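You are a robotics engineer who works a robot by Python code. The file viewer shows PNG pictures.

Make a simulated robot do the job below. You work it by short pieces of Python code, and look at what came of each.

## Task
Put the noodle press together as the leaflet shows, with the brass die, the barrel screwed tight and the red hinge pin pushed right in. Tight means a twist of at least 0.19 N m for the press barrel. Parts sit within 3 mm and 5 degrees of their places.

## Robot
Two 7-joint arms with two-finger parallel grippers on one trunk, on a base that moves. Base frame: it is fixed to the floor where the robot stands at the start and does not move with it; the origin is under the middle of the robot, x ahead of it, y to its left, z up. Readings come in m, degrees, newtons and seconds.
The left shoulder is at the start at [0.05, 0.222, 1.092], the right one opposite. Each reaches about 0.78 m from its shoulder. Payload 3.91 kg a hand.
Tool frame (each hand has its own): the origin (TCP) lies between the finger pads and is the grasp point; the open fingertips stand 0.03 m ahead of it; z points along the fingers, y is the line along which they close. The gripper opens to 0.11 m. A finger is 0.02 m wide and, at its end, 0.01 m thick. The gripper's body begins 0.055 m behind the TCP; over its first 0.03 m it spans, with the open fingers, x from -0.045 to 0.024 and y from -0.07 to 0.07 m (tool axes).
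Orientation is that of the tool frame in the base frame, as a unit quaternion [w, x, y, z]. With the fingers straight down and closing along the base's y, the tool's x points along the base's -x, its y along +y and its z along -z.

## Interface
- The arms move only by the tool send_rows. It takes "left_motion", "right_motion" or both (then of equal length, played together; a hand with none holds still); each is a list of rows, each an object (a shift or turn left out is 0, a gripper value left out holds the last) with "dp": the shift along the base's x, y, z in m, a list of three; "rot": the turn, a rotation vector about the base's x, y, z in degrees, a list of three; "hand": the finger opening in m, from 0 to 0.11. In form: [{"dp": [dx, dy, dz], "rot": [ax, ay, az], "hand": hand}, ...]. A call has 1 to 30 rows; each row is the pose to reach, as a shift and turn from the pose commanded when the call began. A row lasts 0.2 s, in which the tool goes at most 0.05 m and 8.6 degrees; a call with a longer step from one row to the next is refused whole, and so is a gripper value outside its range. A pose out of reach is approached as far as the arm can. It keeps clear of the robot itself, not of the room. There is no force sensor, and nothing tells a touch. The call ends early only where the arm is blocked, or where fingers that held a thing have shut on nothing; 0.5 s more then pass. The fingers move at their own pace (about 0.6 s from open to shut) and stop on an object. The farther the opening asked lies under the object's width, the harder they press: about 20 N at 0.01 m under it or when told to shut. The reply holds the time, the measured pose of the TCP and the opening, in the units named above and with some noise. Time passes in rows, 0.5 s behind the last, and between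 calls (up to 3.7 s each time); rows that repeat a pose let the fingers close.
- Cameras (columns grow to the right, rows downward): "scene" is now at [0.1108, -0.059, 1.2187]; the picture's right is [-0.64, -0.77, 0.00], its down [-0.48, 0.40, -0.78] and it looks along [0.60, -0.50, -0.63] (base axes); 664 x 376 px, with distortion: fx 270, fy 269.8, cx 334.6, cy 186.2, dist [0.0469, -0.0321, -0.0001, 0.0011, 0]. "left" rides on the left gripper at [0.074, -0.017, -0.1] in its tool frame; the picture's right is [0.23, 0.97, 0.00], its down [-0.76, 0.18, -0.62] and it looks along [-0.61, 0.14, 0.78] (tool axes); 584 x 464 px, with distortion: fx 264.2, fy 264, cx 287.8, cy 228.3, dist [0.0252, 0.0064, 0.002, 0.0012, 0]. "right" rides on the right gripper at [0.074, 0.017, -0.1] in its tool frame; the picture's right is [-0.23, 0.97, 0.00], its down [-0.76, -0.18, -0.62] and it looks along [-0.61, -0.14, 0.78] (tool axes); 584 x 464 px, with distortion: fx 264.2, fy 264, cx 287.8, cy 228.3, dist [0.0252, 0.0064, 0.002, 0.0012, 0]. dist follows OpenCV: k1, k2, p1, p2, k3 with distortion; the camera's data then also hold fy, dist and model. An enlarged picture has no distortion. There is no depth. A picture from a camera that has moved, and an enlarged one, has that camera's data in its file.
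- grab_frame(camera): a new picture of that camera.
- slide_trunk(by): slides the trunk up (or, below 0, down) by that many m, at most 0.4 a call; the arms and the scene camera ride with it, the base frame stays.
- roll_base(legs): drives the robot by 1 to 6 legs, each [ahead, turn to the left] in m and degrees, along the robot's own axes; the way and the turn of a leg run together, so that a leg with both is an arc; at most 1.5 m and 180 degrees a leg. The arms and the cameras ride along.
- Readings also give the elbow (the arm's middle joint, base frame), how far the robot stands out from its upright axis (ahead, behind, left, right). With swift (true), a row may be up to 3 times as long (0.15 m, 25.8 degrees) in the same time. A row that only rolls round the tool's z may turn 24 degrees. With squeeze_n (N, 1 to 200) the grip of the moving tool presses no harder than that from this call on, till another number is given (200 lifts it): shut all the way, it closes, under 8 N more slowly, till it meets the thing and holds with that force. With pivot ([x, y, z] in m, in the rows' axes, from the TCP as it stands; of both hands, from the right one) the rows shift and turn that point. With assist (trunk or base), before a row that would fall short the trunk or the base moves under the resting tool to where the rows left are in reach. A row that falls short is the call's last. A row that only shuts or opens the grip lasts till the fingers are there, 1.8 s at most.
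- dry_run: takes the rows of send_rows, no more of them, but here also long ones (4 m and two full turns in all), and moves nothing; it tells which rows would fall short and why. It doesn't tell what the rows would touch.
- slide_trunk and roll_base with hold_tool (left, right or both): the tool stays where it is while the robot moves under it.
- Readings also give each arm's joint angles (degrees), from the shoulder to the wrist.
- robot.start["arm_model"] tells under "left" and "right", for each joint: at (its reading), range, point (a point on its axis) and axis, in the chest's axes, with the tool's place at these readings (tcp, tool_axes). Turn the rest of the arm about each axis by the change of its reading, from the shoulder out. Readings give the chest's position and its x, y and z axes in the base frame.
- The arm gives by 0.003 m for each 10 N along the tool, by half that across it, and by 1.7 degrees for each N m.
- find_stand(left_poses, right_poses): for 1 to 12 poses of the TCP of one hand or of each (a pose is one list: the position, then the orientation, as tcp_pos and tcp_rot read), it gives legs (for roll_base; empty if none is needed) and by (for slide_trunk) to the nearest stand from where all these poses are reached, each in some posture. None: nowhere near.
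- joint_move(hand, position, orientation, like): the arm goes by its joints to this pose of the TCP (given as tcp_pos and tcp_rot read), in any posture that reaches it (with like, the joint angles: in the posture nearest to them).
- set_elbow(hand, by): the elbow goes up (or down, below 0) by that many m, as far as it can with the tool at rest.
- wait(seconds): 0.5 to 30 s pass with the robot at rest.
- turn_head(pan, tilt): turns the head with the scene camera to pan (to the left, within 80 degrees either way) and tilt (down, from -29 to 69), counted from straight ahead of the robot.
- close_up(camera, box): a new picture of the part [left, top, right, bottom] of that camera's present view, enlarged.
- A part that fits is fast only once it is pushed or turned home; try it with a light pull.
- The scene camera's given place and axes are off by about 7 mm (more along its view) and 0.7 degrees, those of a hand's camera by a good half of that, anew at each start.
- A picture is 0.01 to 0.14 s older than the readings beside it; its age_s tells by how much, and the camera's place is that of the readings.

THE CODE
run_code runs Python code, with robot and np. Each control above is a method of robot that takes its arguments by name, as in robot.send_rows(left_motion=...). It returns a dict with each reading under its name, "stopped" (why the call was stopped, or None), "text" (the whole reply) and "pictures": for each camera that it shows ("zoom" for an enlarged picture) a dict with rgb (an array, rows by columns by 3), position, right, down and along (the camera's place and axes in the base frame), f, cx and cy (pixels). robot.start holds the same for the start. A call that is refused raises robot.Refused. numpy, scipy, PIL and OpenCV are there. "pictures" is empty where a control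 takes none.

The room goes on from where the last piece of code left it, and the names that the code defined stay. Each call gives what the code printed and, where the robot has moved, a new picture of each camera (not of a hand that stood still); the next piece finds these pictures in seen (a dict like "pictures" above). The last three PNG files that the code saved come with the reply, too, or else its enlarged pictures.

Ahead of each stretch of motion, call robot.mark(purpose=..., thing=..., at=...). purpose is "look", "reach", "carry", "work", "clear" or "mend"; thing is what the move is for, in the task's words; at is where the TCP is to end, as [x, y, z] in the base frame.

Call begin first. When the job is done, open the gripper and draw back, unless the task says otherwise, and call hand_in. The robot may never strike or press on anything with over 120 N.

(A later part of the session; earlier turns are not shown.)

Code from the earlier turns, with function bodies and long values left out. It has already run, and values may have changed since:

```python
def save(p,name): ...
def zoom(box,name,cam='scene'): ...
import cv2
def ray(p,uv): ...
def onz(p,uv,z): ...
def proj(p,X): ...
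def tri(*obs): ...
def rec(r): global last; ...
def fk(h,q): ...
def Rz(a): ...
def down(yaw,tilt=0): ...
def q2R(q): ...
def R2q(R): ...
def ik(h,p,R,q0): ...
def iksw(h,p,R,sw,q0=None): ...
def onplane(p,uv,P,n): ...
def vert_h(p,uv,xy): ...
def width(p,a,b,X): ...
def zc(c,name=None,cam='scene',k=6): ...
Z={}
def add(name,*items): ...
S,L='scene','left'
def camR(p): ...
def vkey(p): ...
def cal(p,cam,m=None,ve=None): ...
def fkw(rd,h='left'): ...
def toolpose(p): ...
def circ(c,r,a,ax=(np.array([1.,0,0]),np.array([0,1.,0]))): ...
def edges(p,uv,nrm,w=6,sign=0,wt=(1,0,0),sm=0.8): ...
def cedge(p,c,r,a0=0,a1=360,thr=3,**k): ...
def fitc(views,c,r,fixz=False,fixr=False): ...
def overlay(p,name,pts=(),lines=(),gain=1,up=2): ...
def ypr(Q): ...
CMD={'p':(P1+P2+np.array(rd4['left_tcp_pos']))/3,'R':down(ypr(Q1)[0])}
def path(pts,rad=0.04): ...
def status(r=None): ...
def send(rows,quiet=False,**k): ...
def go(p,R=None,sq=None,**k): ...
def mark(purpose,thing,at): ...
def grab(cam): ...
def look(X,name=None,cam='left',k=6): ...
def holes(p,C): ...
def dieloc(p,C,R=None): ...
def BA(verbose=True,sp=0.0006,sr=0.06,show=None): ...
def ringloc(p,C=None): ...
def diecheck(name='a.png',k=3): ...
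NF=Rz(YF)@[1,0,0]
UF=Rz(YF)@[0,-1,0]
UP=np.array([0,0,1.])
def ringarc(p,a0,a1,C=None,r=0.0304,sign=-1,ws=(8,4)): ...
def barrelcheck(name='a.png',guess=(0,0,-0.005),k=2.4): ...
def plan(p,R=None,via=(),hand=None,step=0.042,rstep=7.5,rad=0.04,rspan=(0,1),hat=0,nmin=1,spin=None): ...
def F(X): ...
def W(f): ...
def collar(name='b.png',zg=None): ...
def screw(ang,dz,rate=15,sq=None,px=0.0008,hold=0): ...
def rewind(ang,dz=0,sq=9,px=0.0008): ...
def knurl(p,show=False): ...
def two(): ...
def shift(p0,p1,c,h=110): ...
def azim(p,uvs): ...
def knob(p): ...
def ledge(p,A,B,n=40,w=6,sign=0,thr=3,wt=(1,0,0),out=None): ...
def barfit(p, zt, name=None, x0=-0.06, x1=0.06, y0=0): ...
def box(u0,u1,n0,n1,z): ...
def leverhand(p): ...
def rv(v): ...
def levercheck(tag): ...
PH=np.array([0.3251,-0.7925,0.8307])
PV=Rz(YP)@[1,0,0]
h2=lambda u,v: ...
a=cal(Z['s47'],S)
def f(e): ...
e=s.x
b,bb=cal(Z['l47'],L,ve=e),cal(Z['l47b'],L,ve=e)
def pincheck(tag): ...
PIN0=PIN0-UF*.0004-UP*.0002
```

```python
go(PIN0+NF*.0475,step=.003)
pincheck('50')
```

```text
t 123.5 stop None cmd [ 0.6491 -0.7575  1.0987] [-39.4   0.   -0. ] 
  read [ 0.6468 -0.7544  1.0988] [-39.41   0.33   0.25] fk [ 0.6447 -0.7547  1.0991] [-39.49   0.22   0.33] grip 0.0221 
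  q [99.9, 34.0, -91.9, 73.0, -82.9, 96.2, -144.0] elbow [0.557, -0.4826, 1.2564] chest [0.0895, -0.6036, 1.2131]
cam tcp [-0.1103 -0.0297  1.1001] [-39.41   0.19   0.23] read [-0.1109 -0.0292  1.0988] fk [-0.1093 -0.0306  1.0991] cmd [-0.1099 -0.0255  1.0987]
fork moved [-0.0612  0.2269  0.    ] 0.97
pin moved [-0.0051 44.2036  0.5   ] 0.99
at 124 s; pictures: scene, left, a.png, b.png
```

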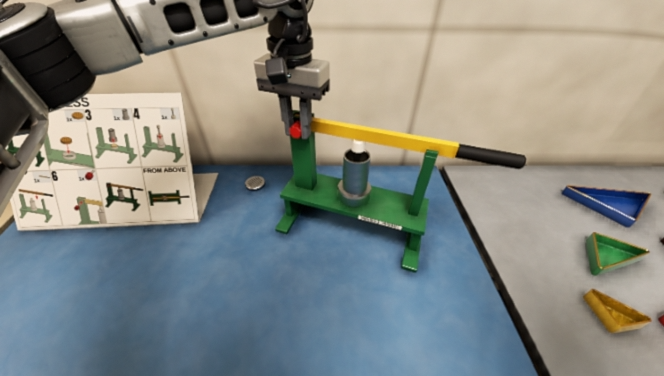

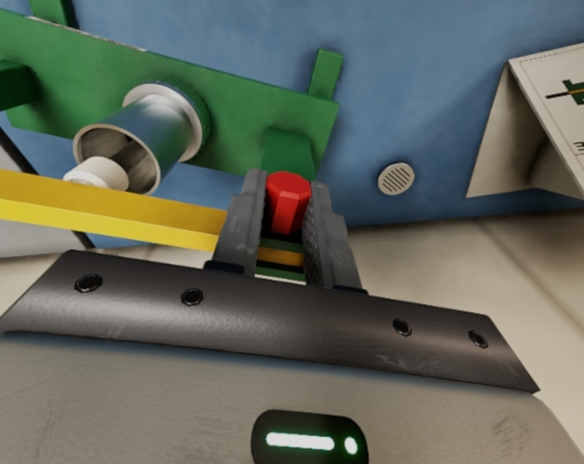

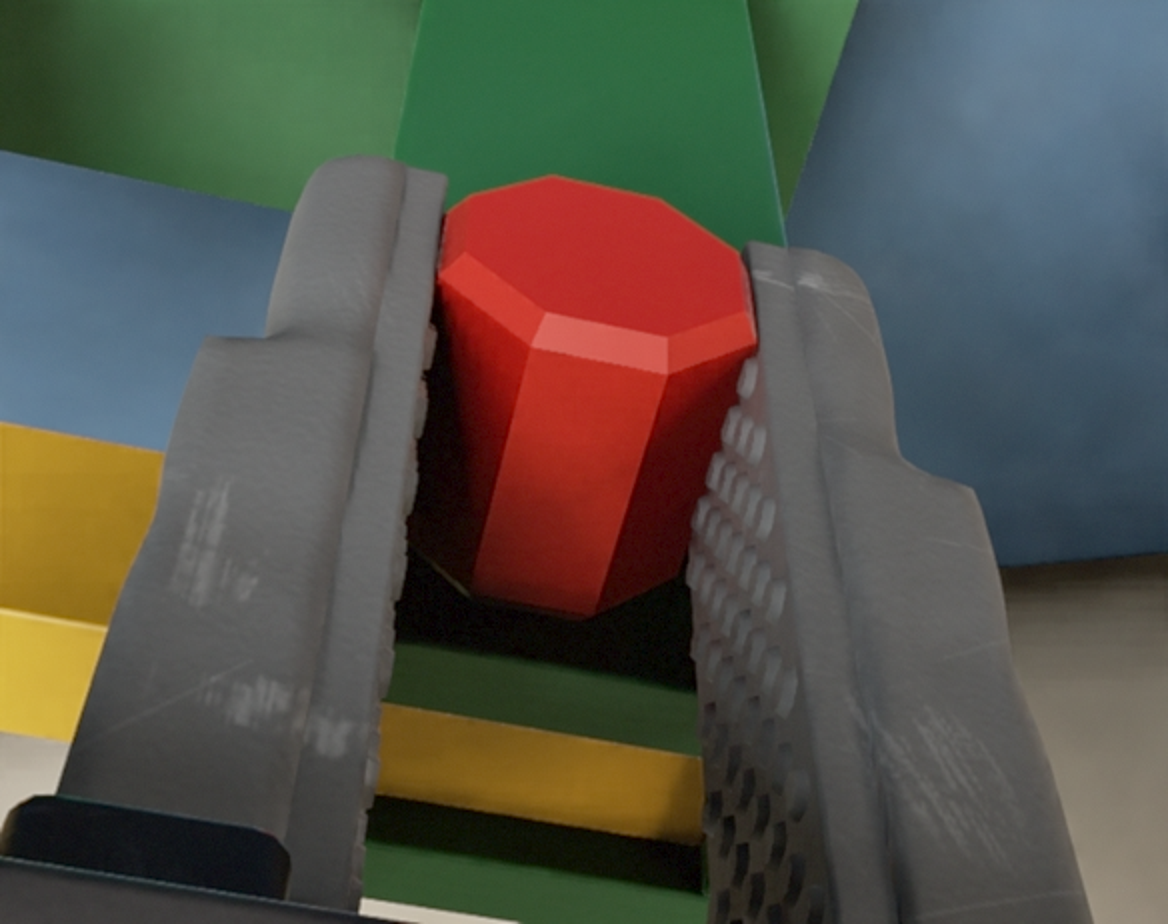

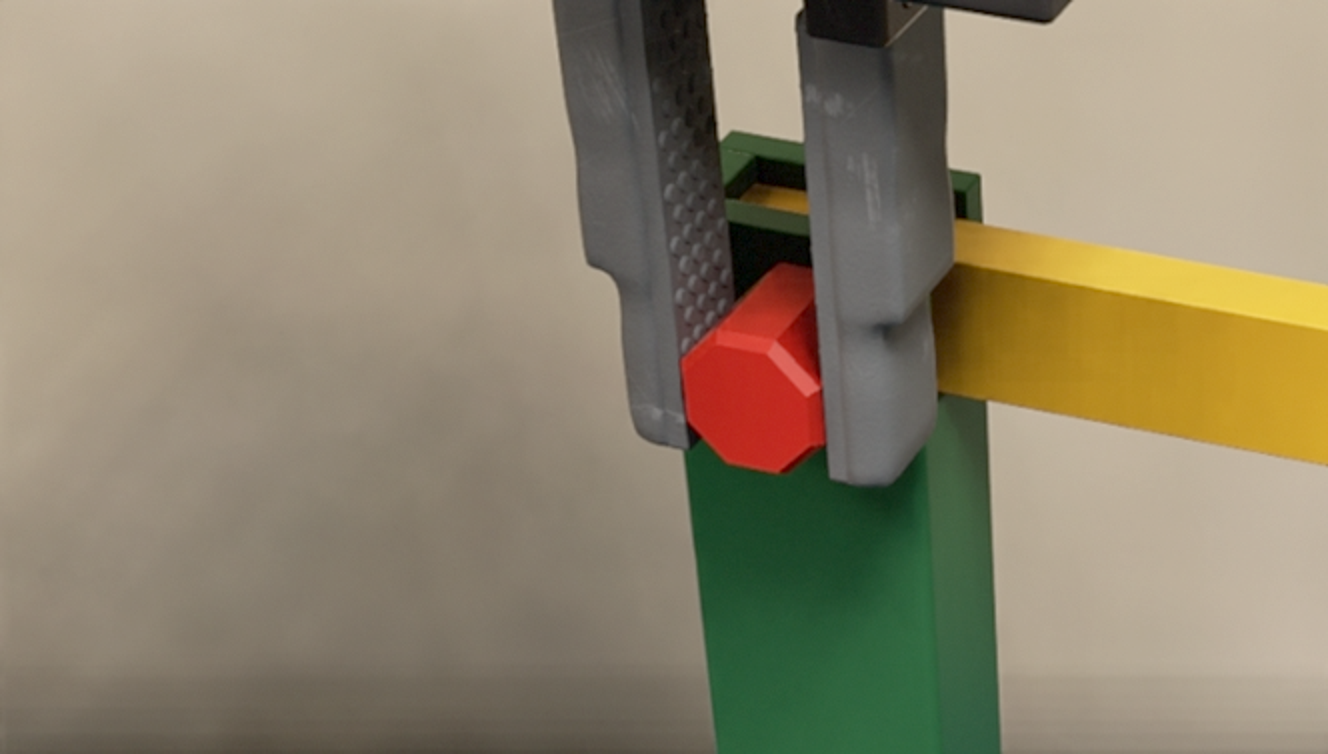

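```python
b=cal(Z['l50'],L);P,Q=toolpose(Z['l50'])
# height of the pin in the hand camera's frame, from the earlier fit
b47=cal(Z['l47'],L,ve=e);dzc=b47['position'][2]-1.0778
zp=b['position'][2]-dzc;print(zp)
for n,uv,zz in [('fork edge',h2(395,643),.0160),('fork edge',h2(695,690),.0160),('fork inner',h2(383,703),.016),('fork inner',h2(700,757),.016),('fork back',h2(362,900),.016),('head front',h2(473,590),.01155),('head front',h2(598,612),.01155),('head back',h2(531,346),.01155),('head back',h2(667,373),.01155),('face',h2(545,313),.01016),('face',h2(668,338),.01016)]:
    print(n,F(onz(b,uv,zp+zz)))
Z['l50b']=zc((280,245),None,'left');overlay(Z['l50b'],'a.png',gain=2.2)
```

```text
1.0791952086263044
fork edge [-0.1006 -0.0141  1.0952]
fork edge [-0.1234 -0.0148  1.0952]
fork inner [-0.1007 -0.008   1.0952]
fork inner [-0.1257 -0.0081  1.0952]
fork back [-0.1026  0.0144  1.0952]
head front [-0.1057 -0.0169  1.0907]
head front [-0.1154 -0.0169  1.0907]
head back [-0.1055 -0.0388  1.0907]
head back [-0.1151 -0.0388  1.0907]
face [-0.106  -0.0407  1.0894]
face [-0.1147 -0.0407  1.0894]
at 124 s; pictures: a.png
```

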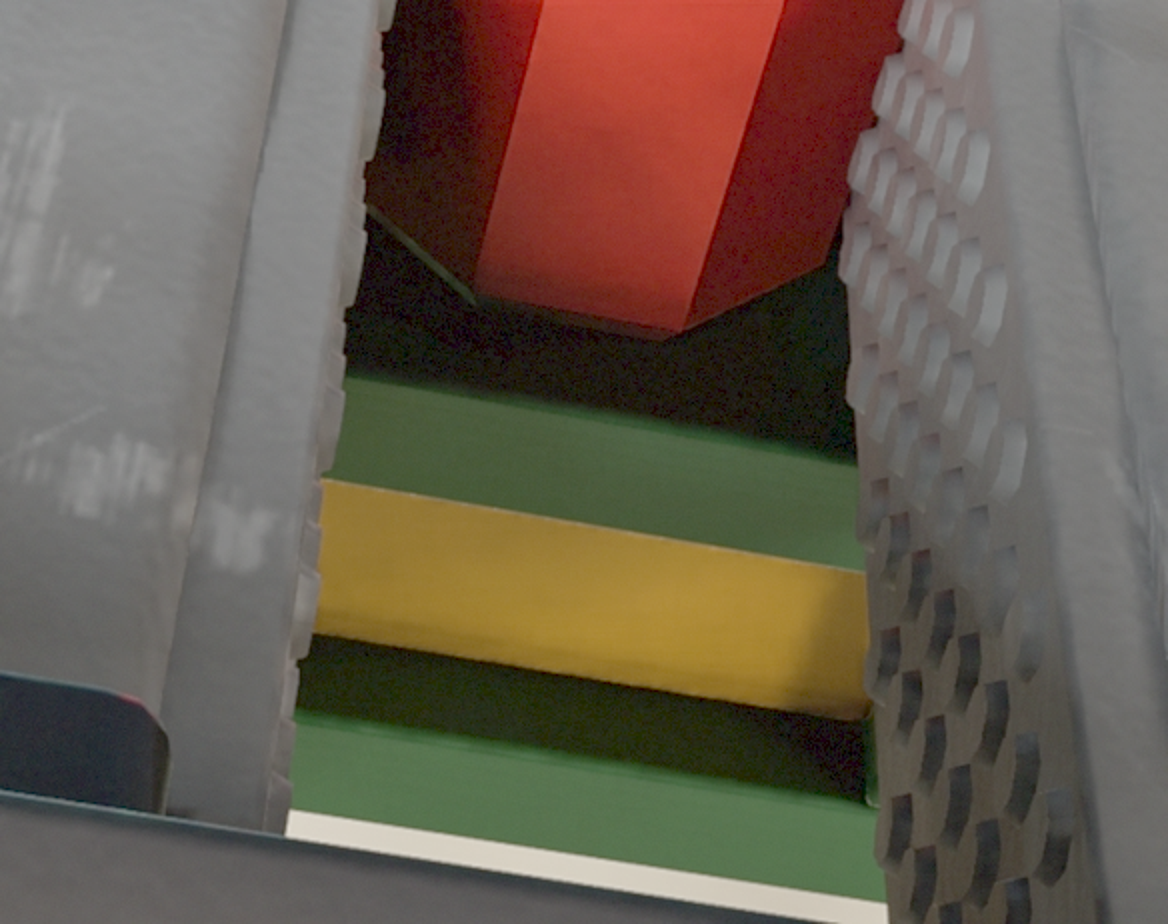

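```python
def gap(tag):
    p=zc((280,245),None,'left');Z['l'+tag+'b']=p
    E,s=edges(p,np.array([[200,246],[280,260],[360,273]],float),np.array([[0,1]]*3),w=40,sign=1);E2,s2=edges(p,np.array([[290,156.]]),np.array([[0,1]]),w=30,sign=-1)
    print('cheek edge rows',E[:,1],'head edge',E2[:,1],'(about 8.5 px per mm)')
gap('50')
go(PIN0+NF*.0505,nmin=2)
pincheck('51');gap('51')
```

```text
cheek edge rows [245.5  259.25 273.25] head edge [155.75] (about 8.5 px per mm)
t 124.1 stop None cmd [ 0.6514 -0.7594  1.0987] [-39.4   0.   -0. ] 
  read [ 0.647  -0.7547  1.0988] [-39.41   0.66   0.49] fk [ 0.6455 -0.7535  1.0983] [-39.38   0.6    0.57] grip 0.0222 
  q [99.8, 33.4, -92.0, 71.9, -82.8, 96.6, -144.4] elbow [0.5554, -0.485, 1.2567] chest [0.0889, -0.6015, 1.2125]
cam tcp [-0.1108 -0.0293  1.0977] [-39.39   0.45   0.43] read [-0.1108 -0.0289  1.0988] fk [-0.1107 -0.0308  1.0983] cmd [-0.1099 -0.0225  1.0987]
fork moved [0.0092 0.2084 0.    ] 0.97
pin moved [-0.0952 44.4048  0.5   ] 0.98
cheek edge rows [245.25 258.75 272.75] head edge [155.5] (about 8.5 px per mm)
at 124 s; pictures: scene, a.png, b.png
```

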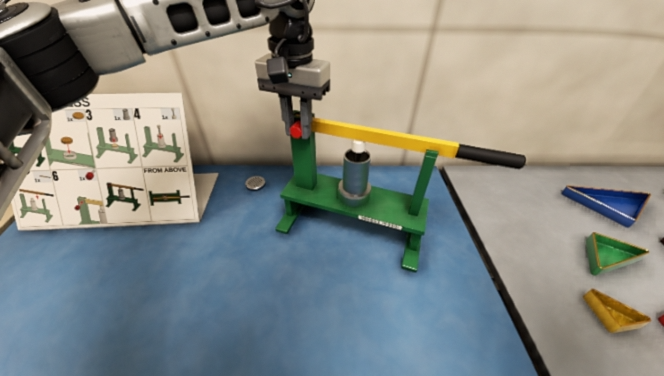

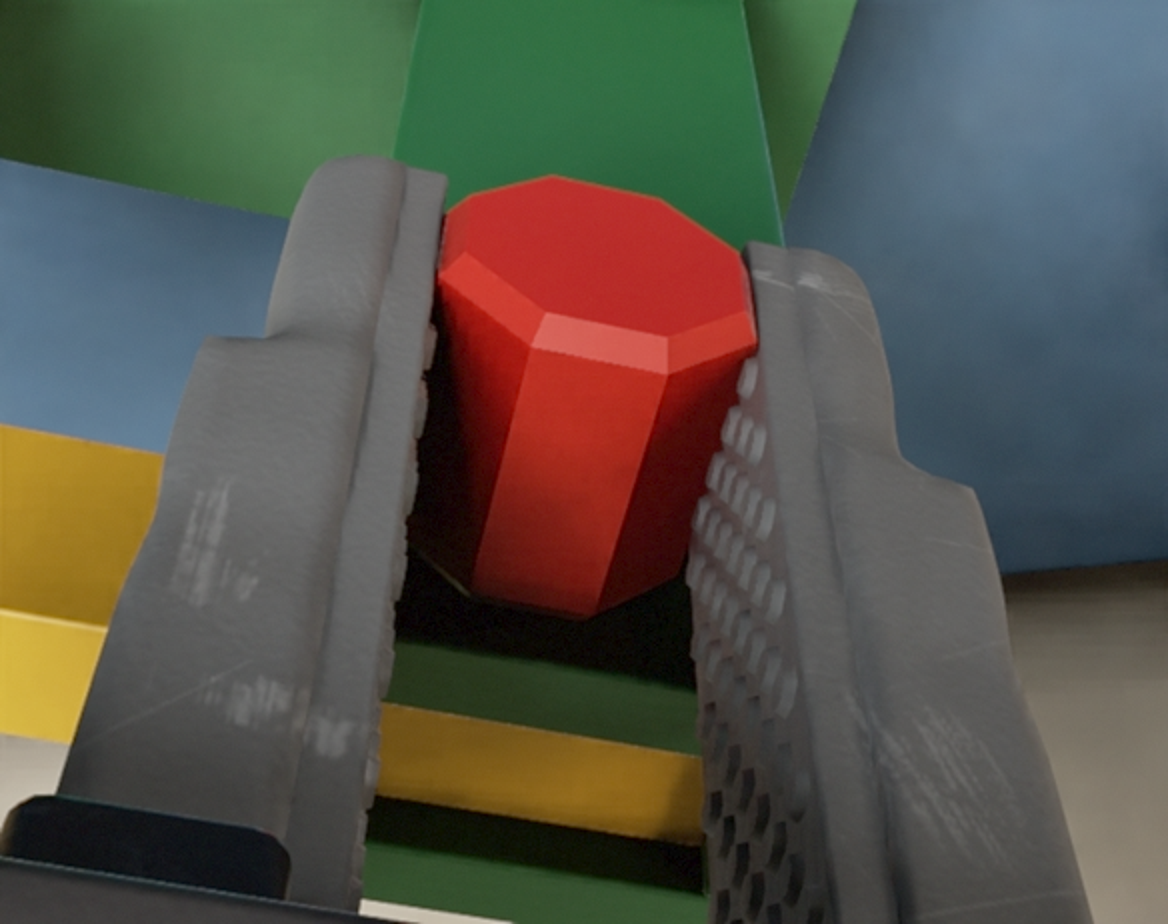

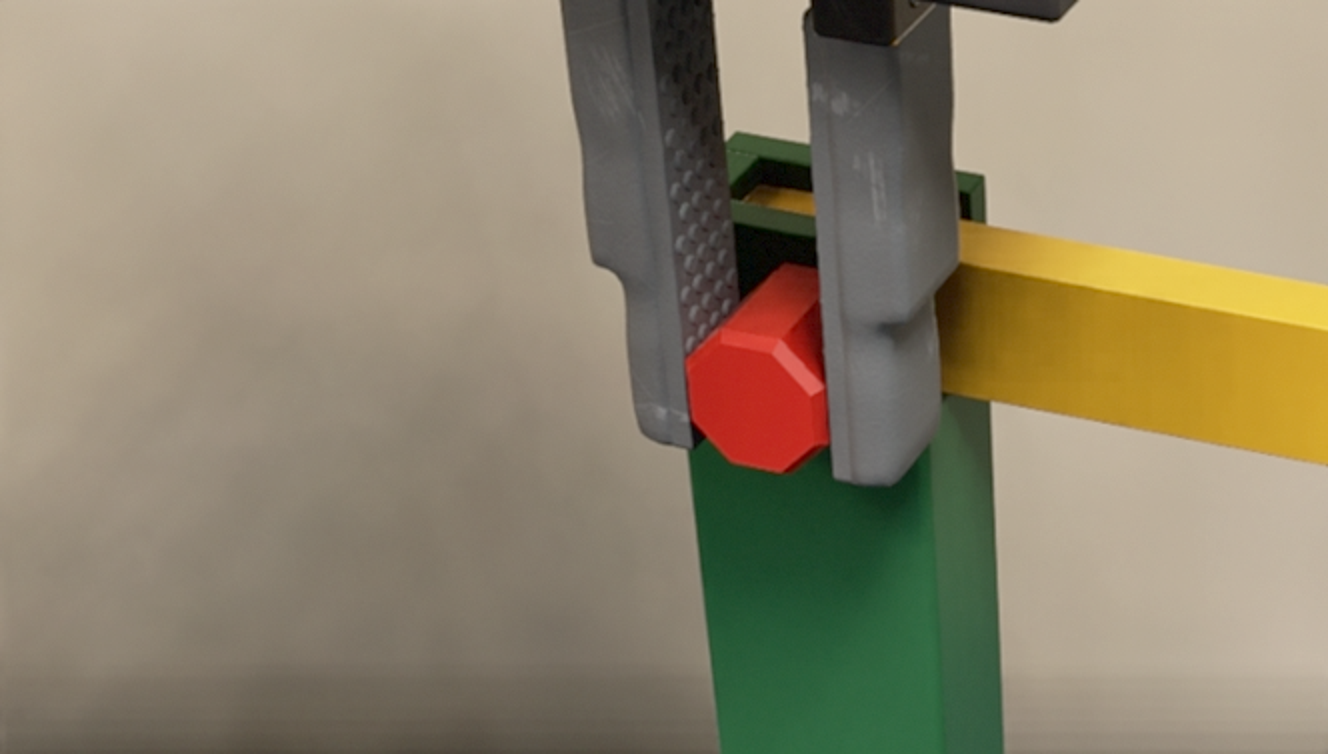

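```python
go(PIN0+NF*.0418,step=.004)
pincheck('52');gap('52')
```

```text
t 125.2 stop None cmd [ 0.6446 -0.7539  1.0987] [-39.4   0.   -0. ] 
  read [ 0.6424 -0.7533  1.0976] [-39.41  -0.11   0.04] fk [ 0.6436 -0.7542  1.0988] [-39.51  -0.08   0.08] grip 0.0221 
  q [99.9, 34.7, -91.7, 74.5, -83.1, 95.9, -143.2] elbow [0.5575, -0.4804, 1.2543] chest [0.091, -0.6043, 1.2131]
cam tcp [-0.1091 -0.0315  1.0976] [-39.37  -0.15   0.04] read [-0.1089 -0.0333  1.0976] fk [-0.109  -0.0318  1.0988] cmd [-0.1099 -0.0312  1.0987]
fork moved [0.123  0.1594 0.    ] 0.98
pin moved [ 1.5032 41.4149  0.5   ] 0.99
cheek edge rows [260.25 274.   287.75] head edge [154.] (about 8.5 px per mm)
at 125 s; pictures: scene, a.png, b.png
```

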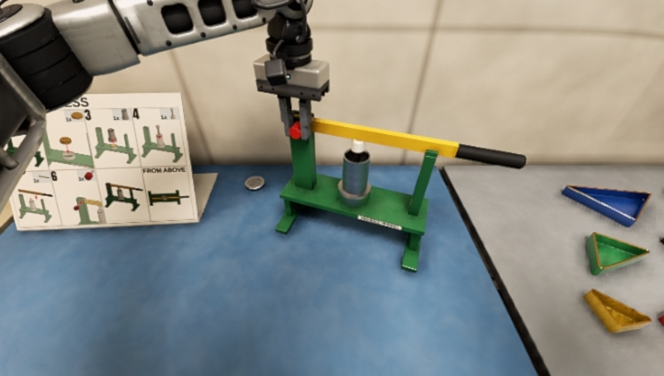

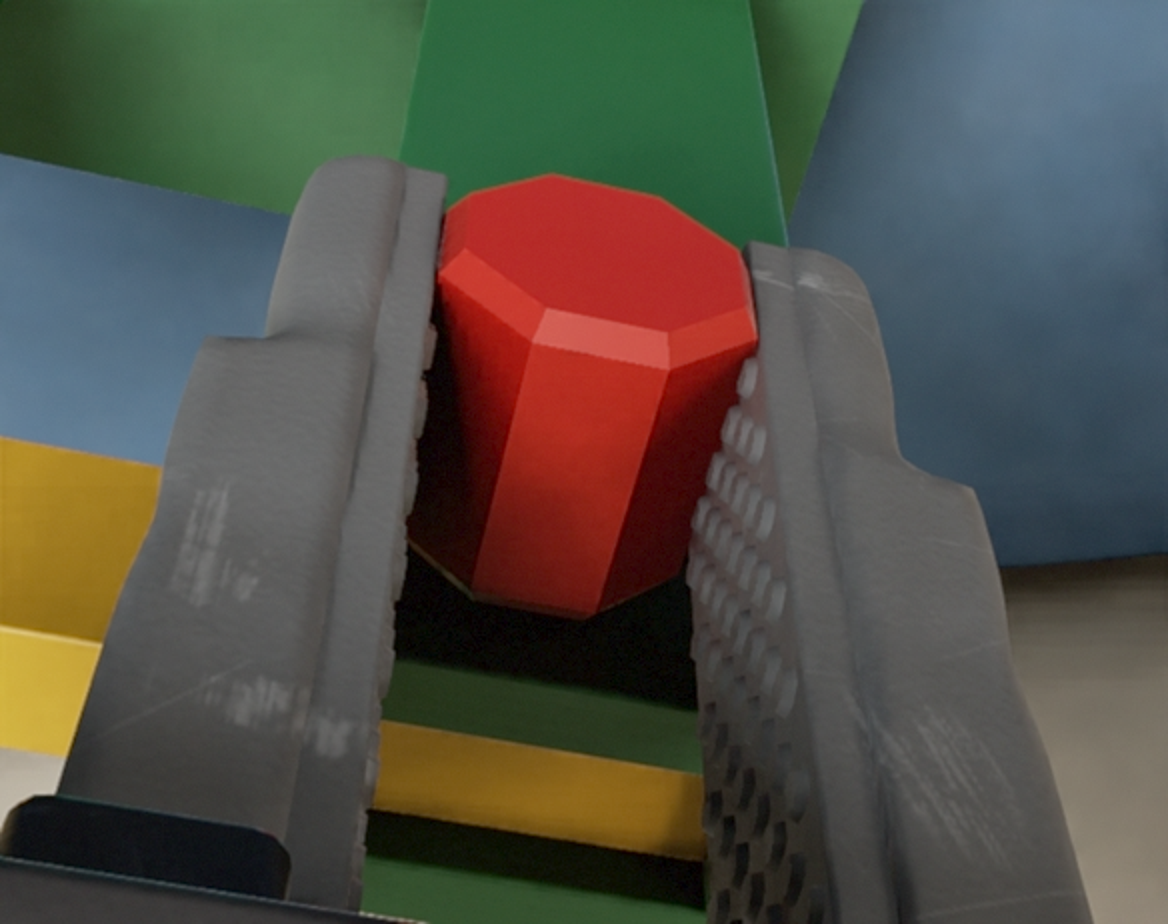

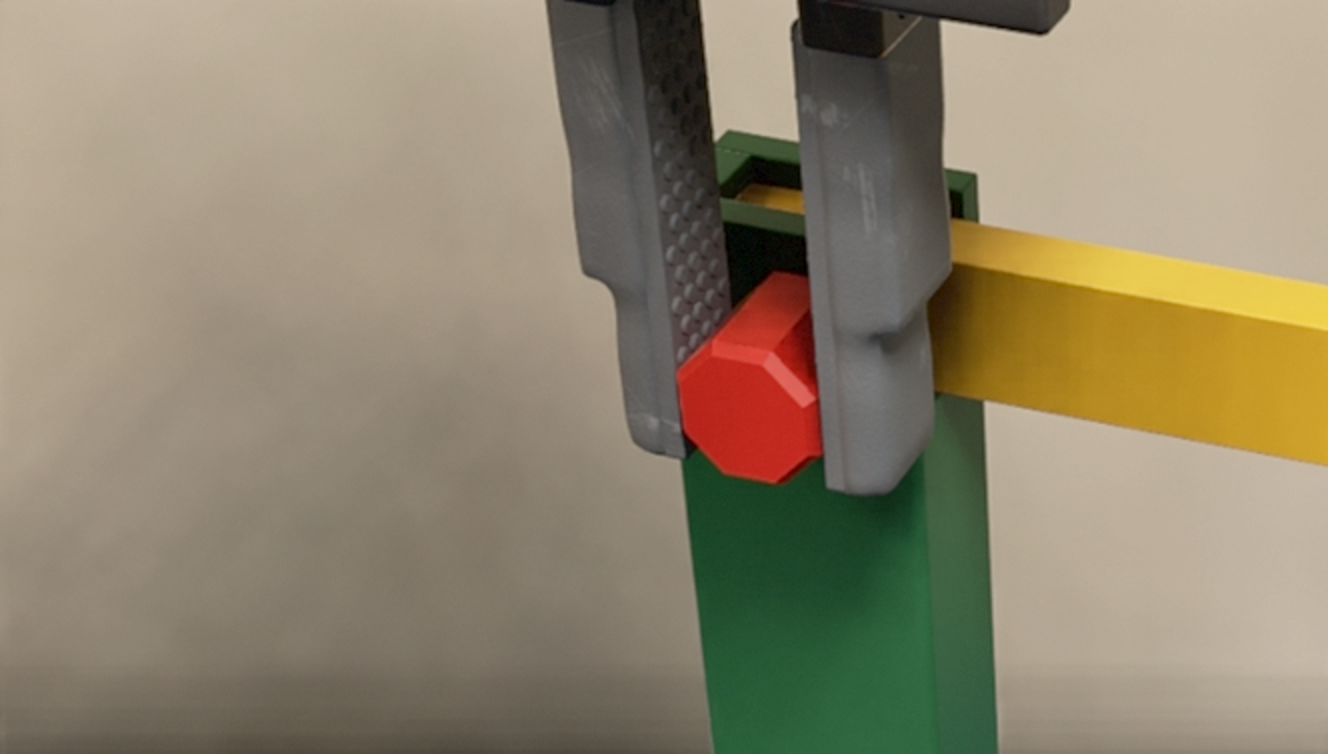

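```python
b=cal(Z['l44pin'],L);PW=np.cross(UP,PV)
for n,uv,dz in [('top front',(384,204),.01155),('top front',(356,250),.01155),('top back',(483,223),.01155),('top back',(454,270),.01155),('cham',(371,204),.0104),('cham',(346,246),.0104),('side',(385,161),.0048),('side cham',(371,165),.0043)]:
    X=onz(b,uv,.8304+dz)-PH;print(n,round(X@PV*1000,2),round(X@PW*1000,2))
b=cal(Z['l50b'],L)
for n,uv,dz in [('flat',h2(473,290),.01155),('flat',h2(686,331),.01155),('cham',h2(663,340),.0104),('cham',h2(477,305),.0104),('fork',h2(560,413),.016),('inner',h2(560,519),.016),('rear inner',h2(560,750),.016),('rear',h2(500,838),.016)]:print(n,F(onz(b,uv,zp+dz)))
overlay(Z['l44pin'],'a.png',gain=1.3)
p=zc((165,197));overlay({'rgb':p['rgb'][90:290,170:500]},'b.png',up=4)
```

```text
top front 11.28 -3.67
top front 11.5 5.32
top back -11.19 -3.75
top back -11.28 5.52
cham 13.09 -3.12
cham 13.22 5.09
side 11.35 -10.45
side cham 13.38 -9.25
flat [-0.1055 -0.0167  1.0907]
flat [-0.1153 -0.0166  1.0907]
cham [-0.1146 -0.0149  1.0896]
cham [-0.106  -0.0149  1.0896]
fork [-0.1101 -0.0143  1.0952]
inner [-0.1115 -0.008   1.0952]
rear inner [-0.1146  0.0069  1.0952]
rear [-0.113   0.0138  1.0952]
at 125 s; pictures: a.png, b.png
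```

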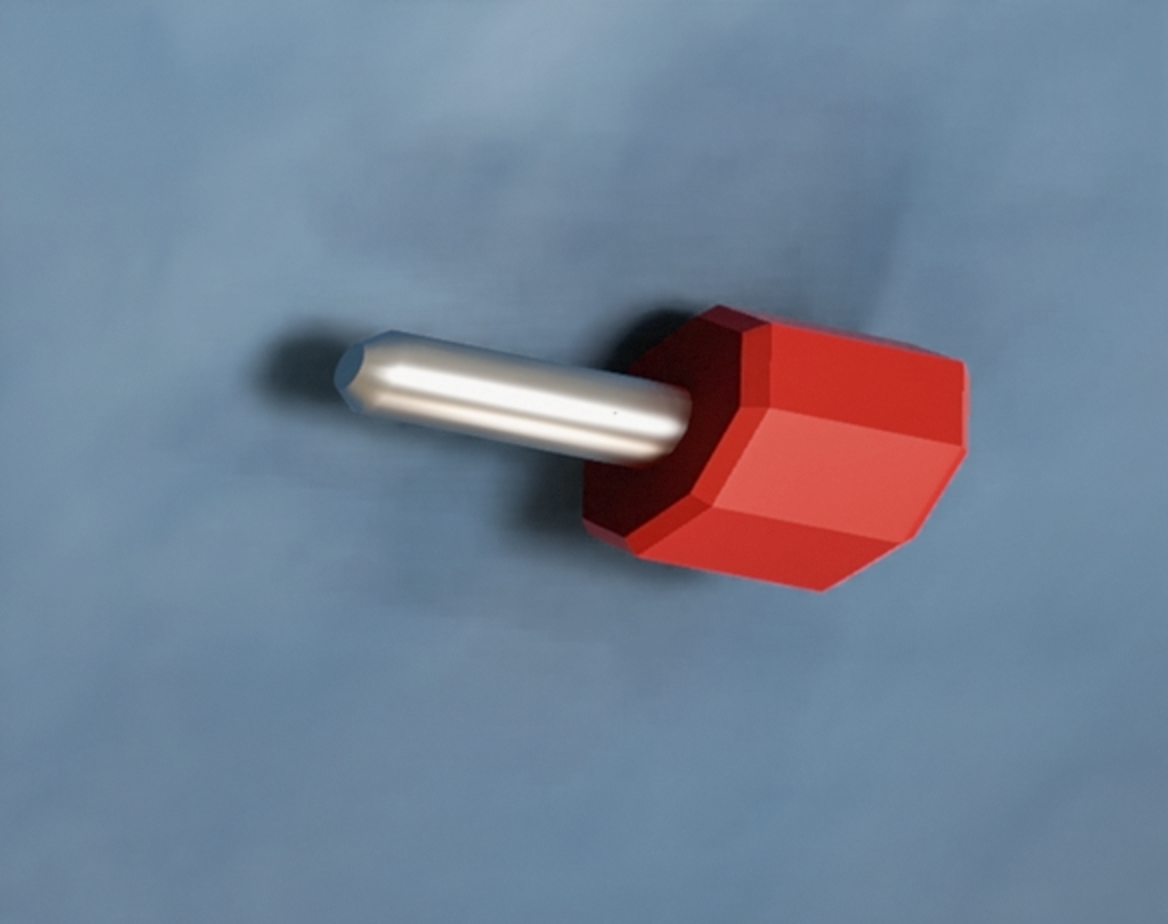

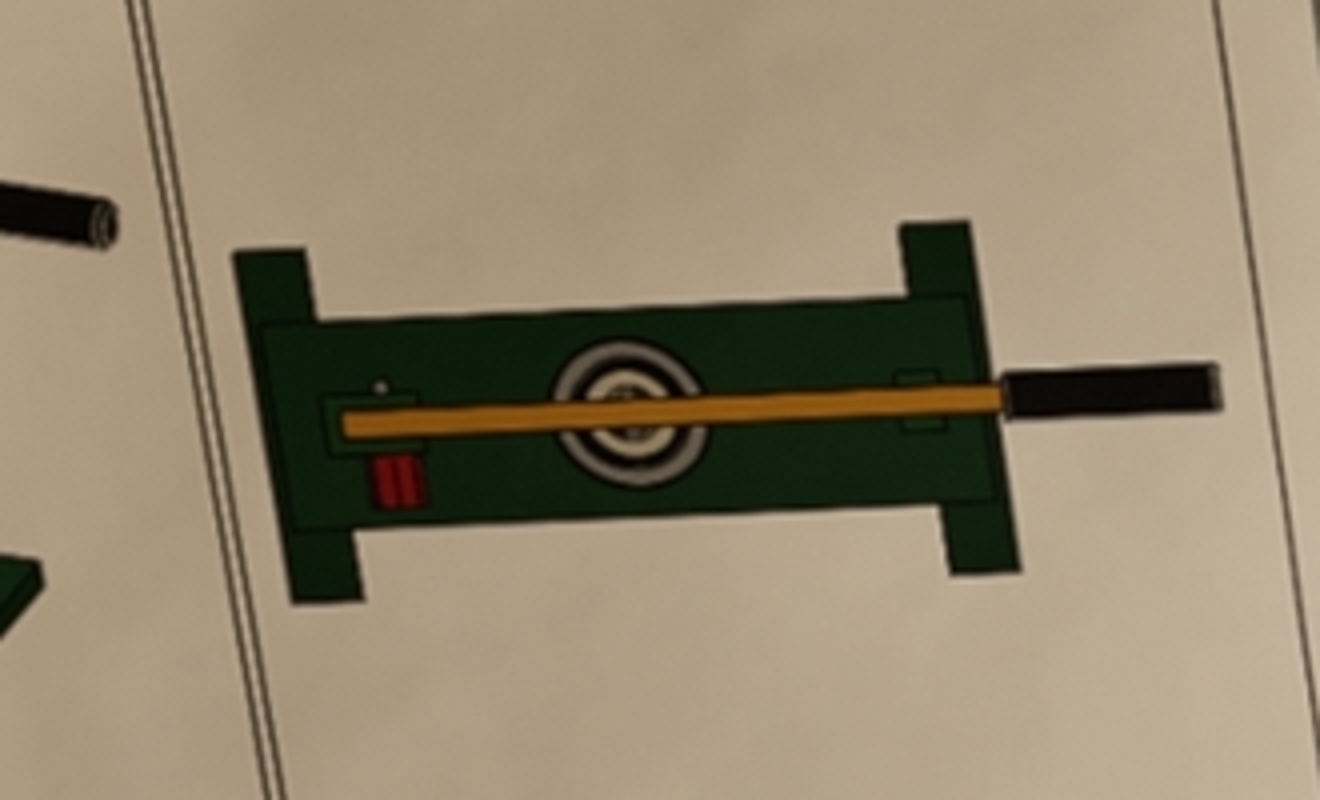

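```python
mark('mend','red hinge pin',PIN0+NF*.003)
go(PIN0+NF*.003+UP*.0003,step=.01)
pincheck('53')
Z['l53b']=zc((272,258),None,'left');overlay(Z['l53b'],'c.png',gain=1.8,up=1)
Z['s53rest']=zc((450,142))
def track(p0,p,c,h):
    t=p0['rgb'][c[1]-h:c[1]+h+1,c[0]-h:c[0]+h+1];m=cv2.matchTemplate(p['rgb'],t,cv2.TM_CCOEFF_NORMED);_,v,_,l=cv2.minMaxLoc(m);x,y=l
    sx=(m[y,x-1]-m[y,x+1])/2/(m[y,x-1]-2*m[y,x]+m[y,x+1]);sy=(m[y-1,x]-m[y+1,x])/2/(m[y-1,x]-2*m[y,x]+m[y+1,x]);return np.array([x+h+sx,y+h+sy])
for k in ('s44rest','s53rest'):print('lever joint',F(onplane(cal(Z[k],S),track(Z['s44rest'],Z[k],(386,218),25),W([0,-.0062,0]),NF)))
```

```text
t 126.6 stop None cmd [ 0.6147 -0.7292  1.099 ] [-39.4   0.   -0. ] 
  read [ 0.6127 -0.7285  1.098 ] [-39.41  -0.11   0.04] fk [ 0.6125 -0.7288  1.0996] [-39.42  -0.08   0.11] grip 0.0221 
  q [100.4, 41.1, -90.9, 87.4, -82.3, 96.2, -136.5] elbow [0.5573, -0.4472, 1.2535] chest [0.091, -0.6043, 1.2131]
cam tcp [-0.1093 -0.072   1.099 ] [-39.37  -0.05   0.08] read [-0.1092 -0.072   1.098 ] fk [-0.1089 -0.072   1.0996] cmd [-0.1099 -0.07    1.099 ]
fork moved [0.3058 0.0505 0.    ] 1.0
pin moved [0.4057 2.8022 0.5   ] 0.99
lever joint [ 0.1704 -0.0062  1.0902]
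lever joint [ 0.1704 -0.0062  1.0902]
at 127 s; pictures: scene, left, a.png, b.png, c.png
```

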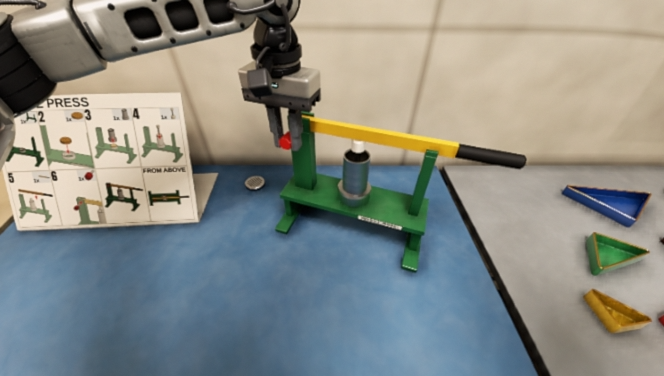

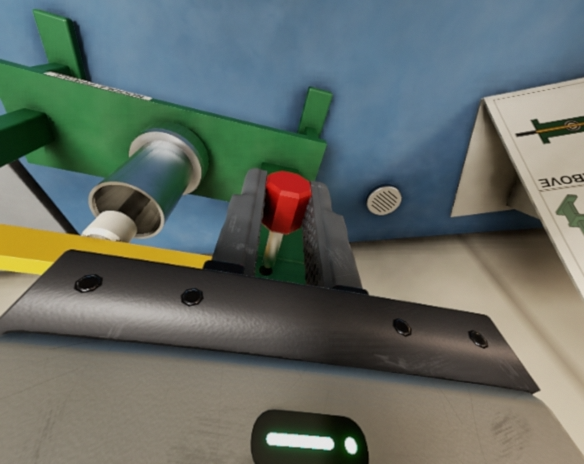

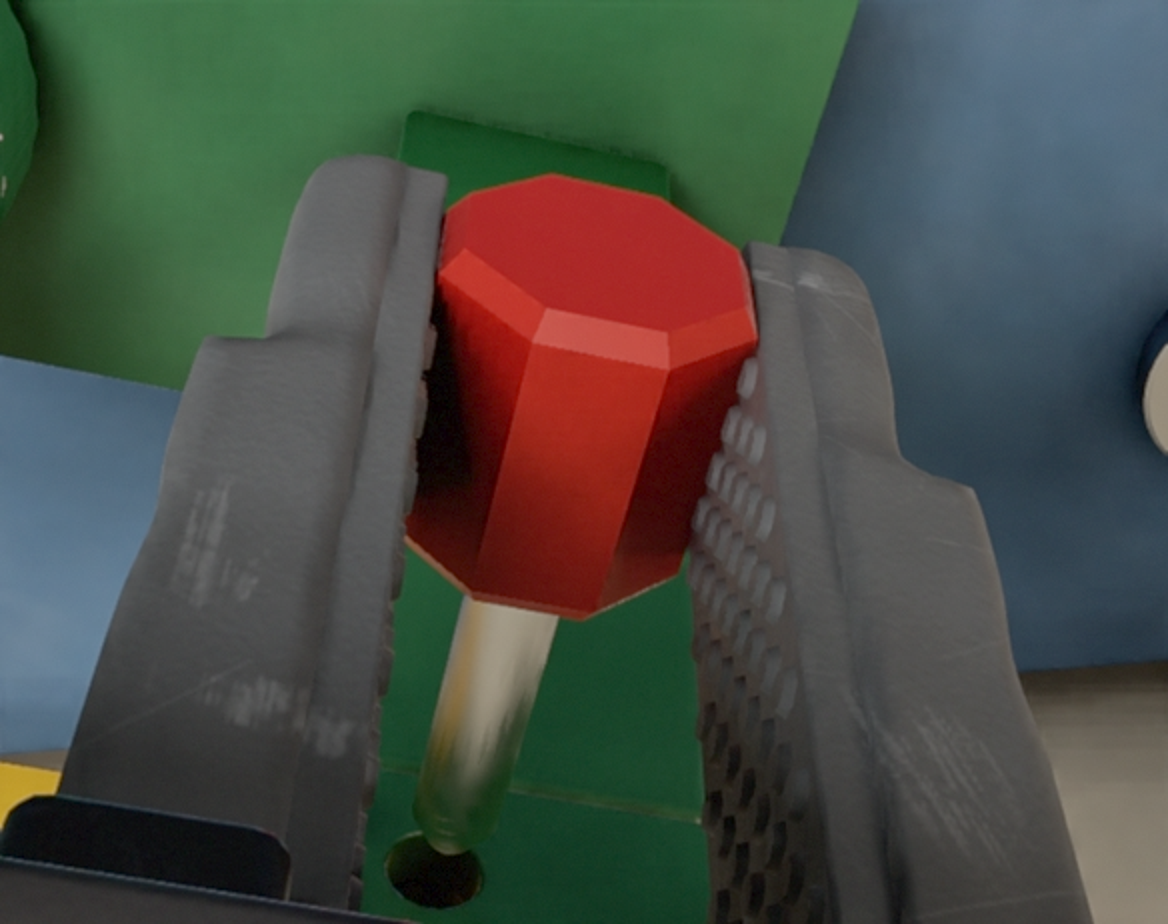

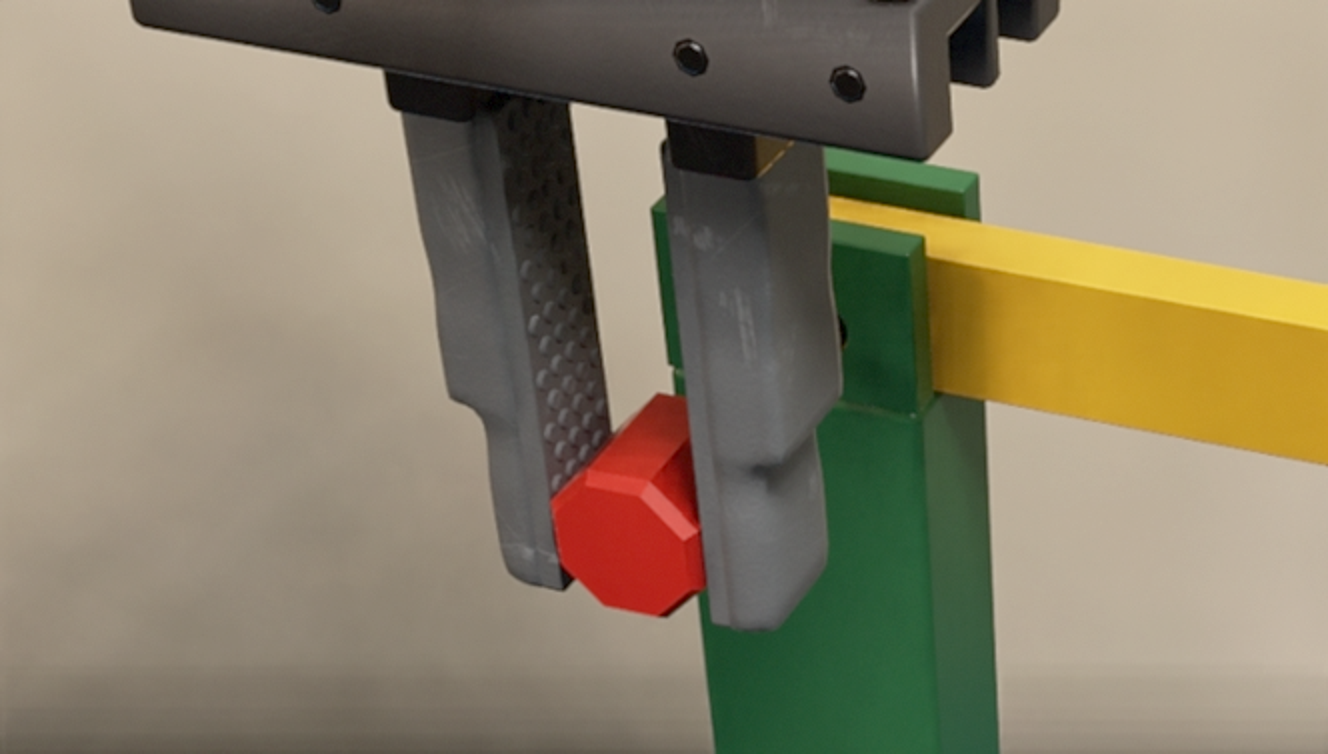

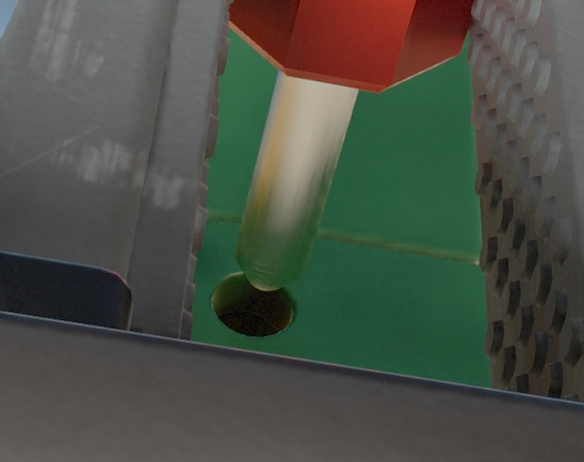

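```python
mark('work','red hinge pin',PIN0+NF*.045)
p0=CMD['p'].copy()
rows=[{'dp':(PIN0+NF*s_-p0).tolist(),'hand':0.010} for s_ in (.005,.009,.014,.02,.026,.032,.037,.041,.044,.047,.05,.052)]
send(rows,squeeze_n=22)
pincheck('54');gap('54')
```

```text
t 129.2 stop None cmd [ 0.6525 -0.7603  1.0987] [-39.4   0.   -0. ] 
  read [ 0.646  -0.7558  1.0994] [-39.41   0.59   0.64] fk [ 0.6448 -0.755   1.0973] [-39.44   0.7    0.64] grip 0.0223 
  q [99.3, 33.1, -91.2, 71.6, -83.3, 97.1, -144.4] elbow [0.5577, -0.4891, 1.254] chest [0.0887, -0.6018, 1.2114]
cam tcp [-0.1088 -0.0303  1.0985] [-39.39   0.71   0.59] read [-0.1093 -0.0289  1.0994] fk [-0.1091 -0.0303  1.0973] cmd [-0.1099 -0.021   1.0987]
fork moved [0.2372 0.3674 0.    ] 0.91
pin moved [ 1.3024 43.945   0.5   ] 0.98
cheek edge rows [246.   259.75 273.5 ] head edge [154.25] (about 8.5 px per mm)
at 129 s; pictures: scene, left, a.png, b.png
```

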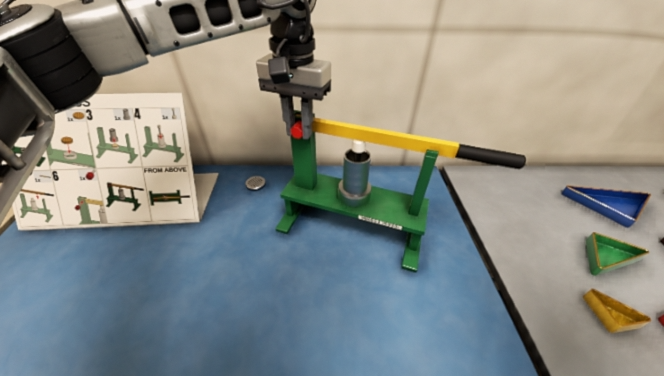

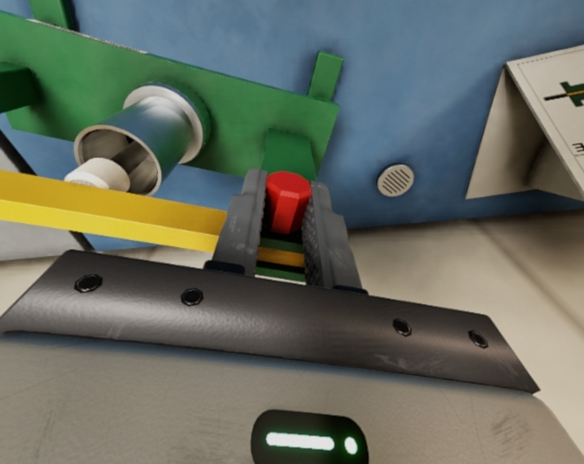

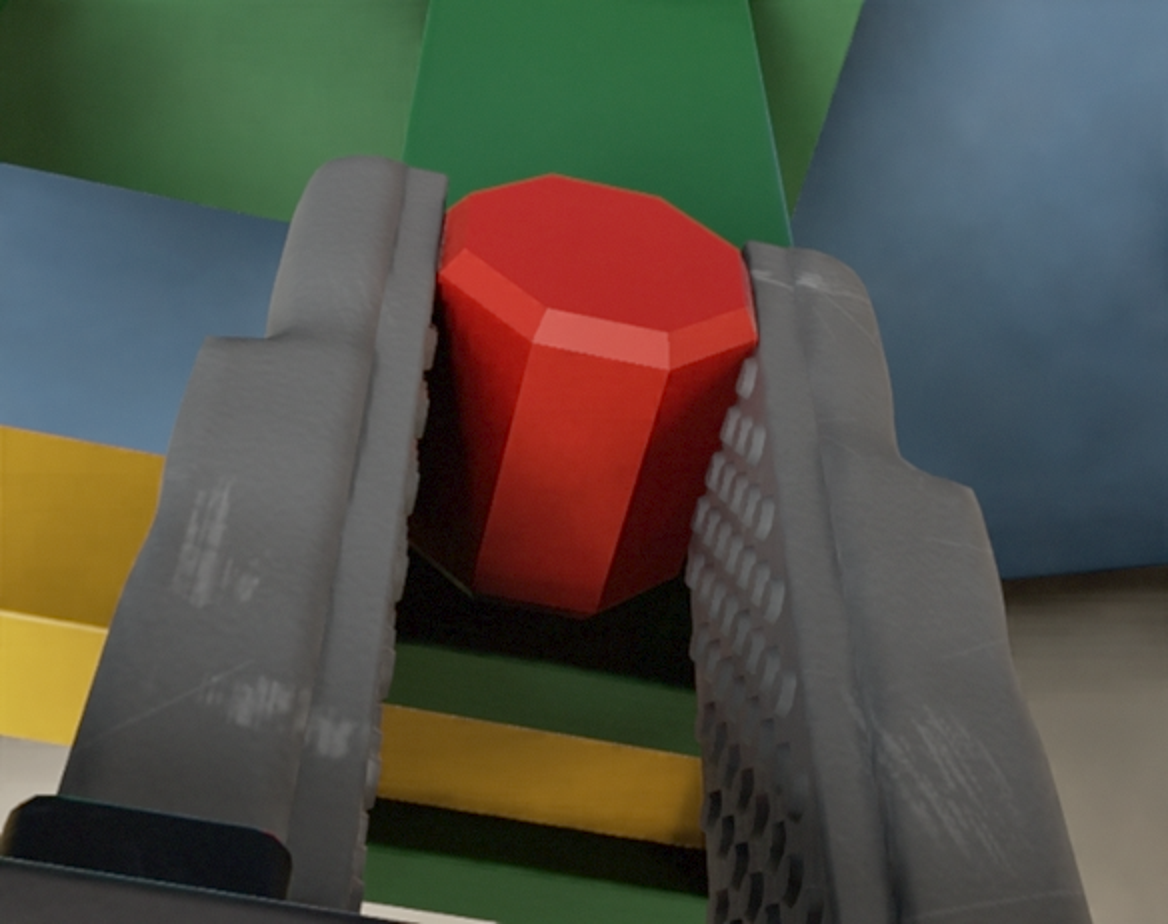

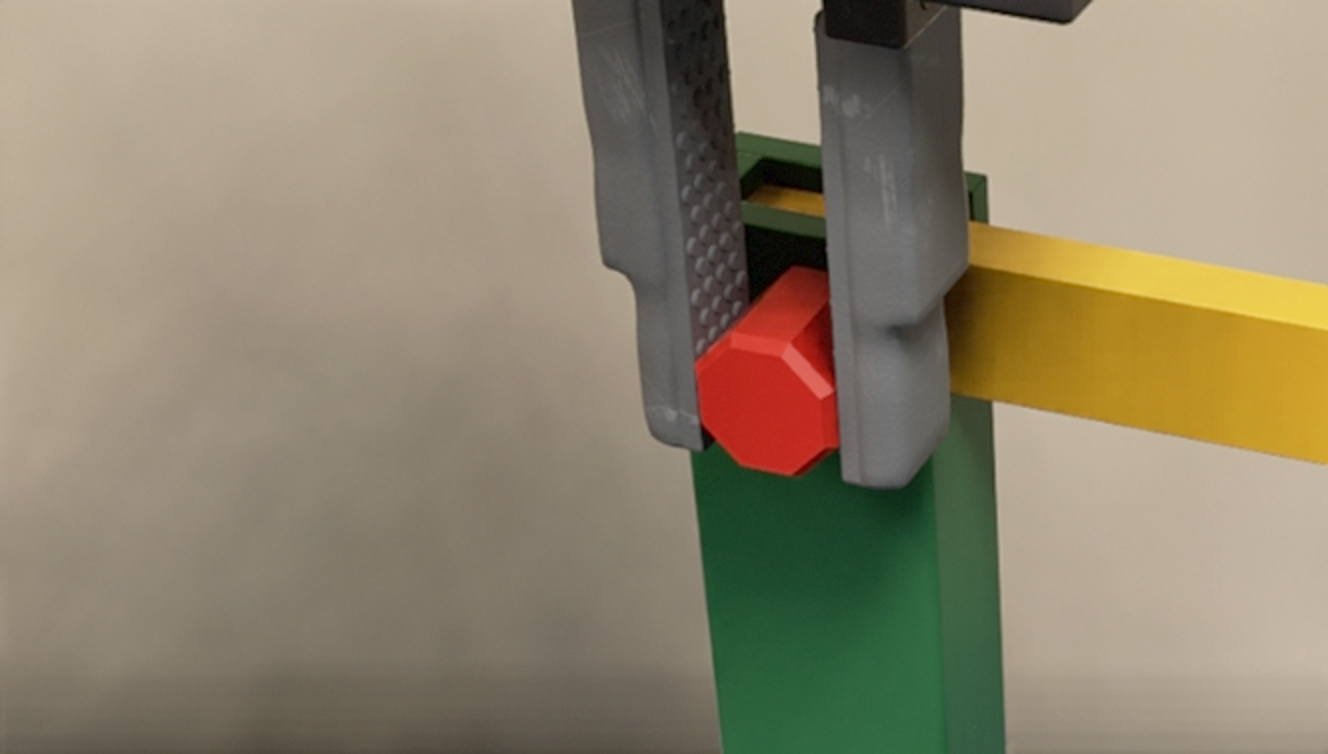

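```python
go(PIN0+NF*.0455+UP*.0003,nmin=2)
gap('55')
send([{'dp':[0,0,0]},{'dp':(-NF*.002).tolist()},{'dp':(-NF*.004).tolist()}],squeeze_n=2)
pincheck('56');gap('56')
```

```text
t 129.9 stop None cmd [ 0.6475 -0.7562  1.099 ] [-39.4   0.   -0. ] 
  read [ 0.6457 -0.7558  1.0992] [-39.37   0.22   0.28] fk [ 0.6452 -0.7551  1.0987] [-39.37   0.23   0.2 ] grip 0.0223 
  q [99.4, 34.1, -91.0, 73.4, -83.6, 96.6, -143.5] elbow [0.5591, -0.4832, 1.2548] chest [0.091, -0.6037, 1.213]
cheek edge rows [247.5  261.25 275.25] head edge [154.] (about 8.5 px per mm)
t 130.7 stop None cmd [ 0.6444 -0.7537  1.099 ] [-39.4   0.   -0. ] 
  read [ 0.6417 -0.7539  1.0994] [-39.37   0.03  -0.25] fk [ 0.6436 -0.7533  1.0995] [-39.33  -0.02  -0.26] grip 0.0227 
  q [99.6, 34.8, -91.0, 74.8, -83.8, 96.3, -142.8] elbow [0.5587, -0.4777, 1.256] chest [0.091, -0.6038, 1.213]
cam tcp [-0.1084 -0.0311  1.0989] [-39.47   0.07  -0.33] read [-0.108  -0.0335  1.0994] fk [-0.1097 -0.0324  1.0995] cmd [-0.1099 -0.0315  1.099 ]
fork moved [-0.0066  0.2487  0.    ] 0.97
pin moved [ 1.0342 41.992   0.5   ] 0.98
cheek edge rows [257.75 271.25 284.75] head edge [153.75] (about 8.5 px per mm)
at 131 s; pictures: scene, a.png, b.png
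```

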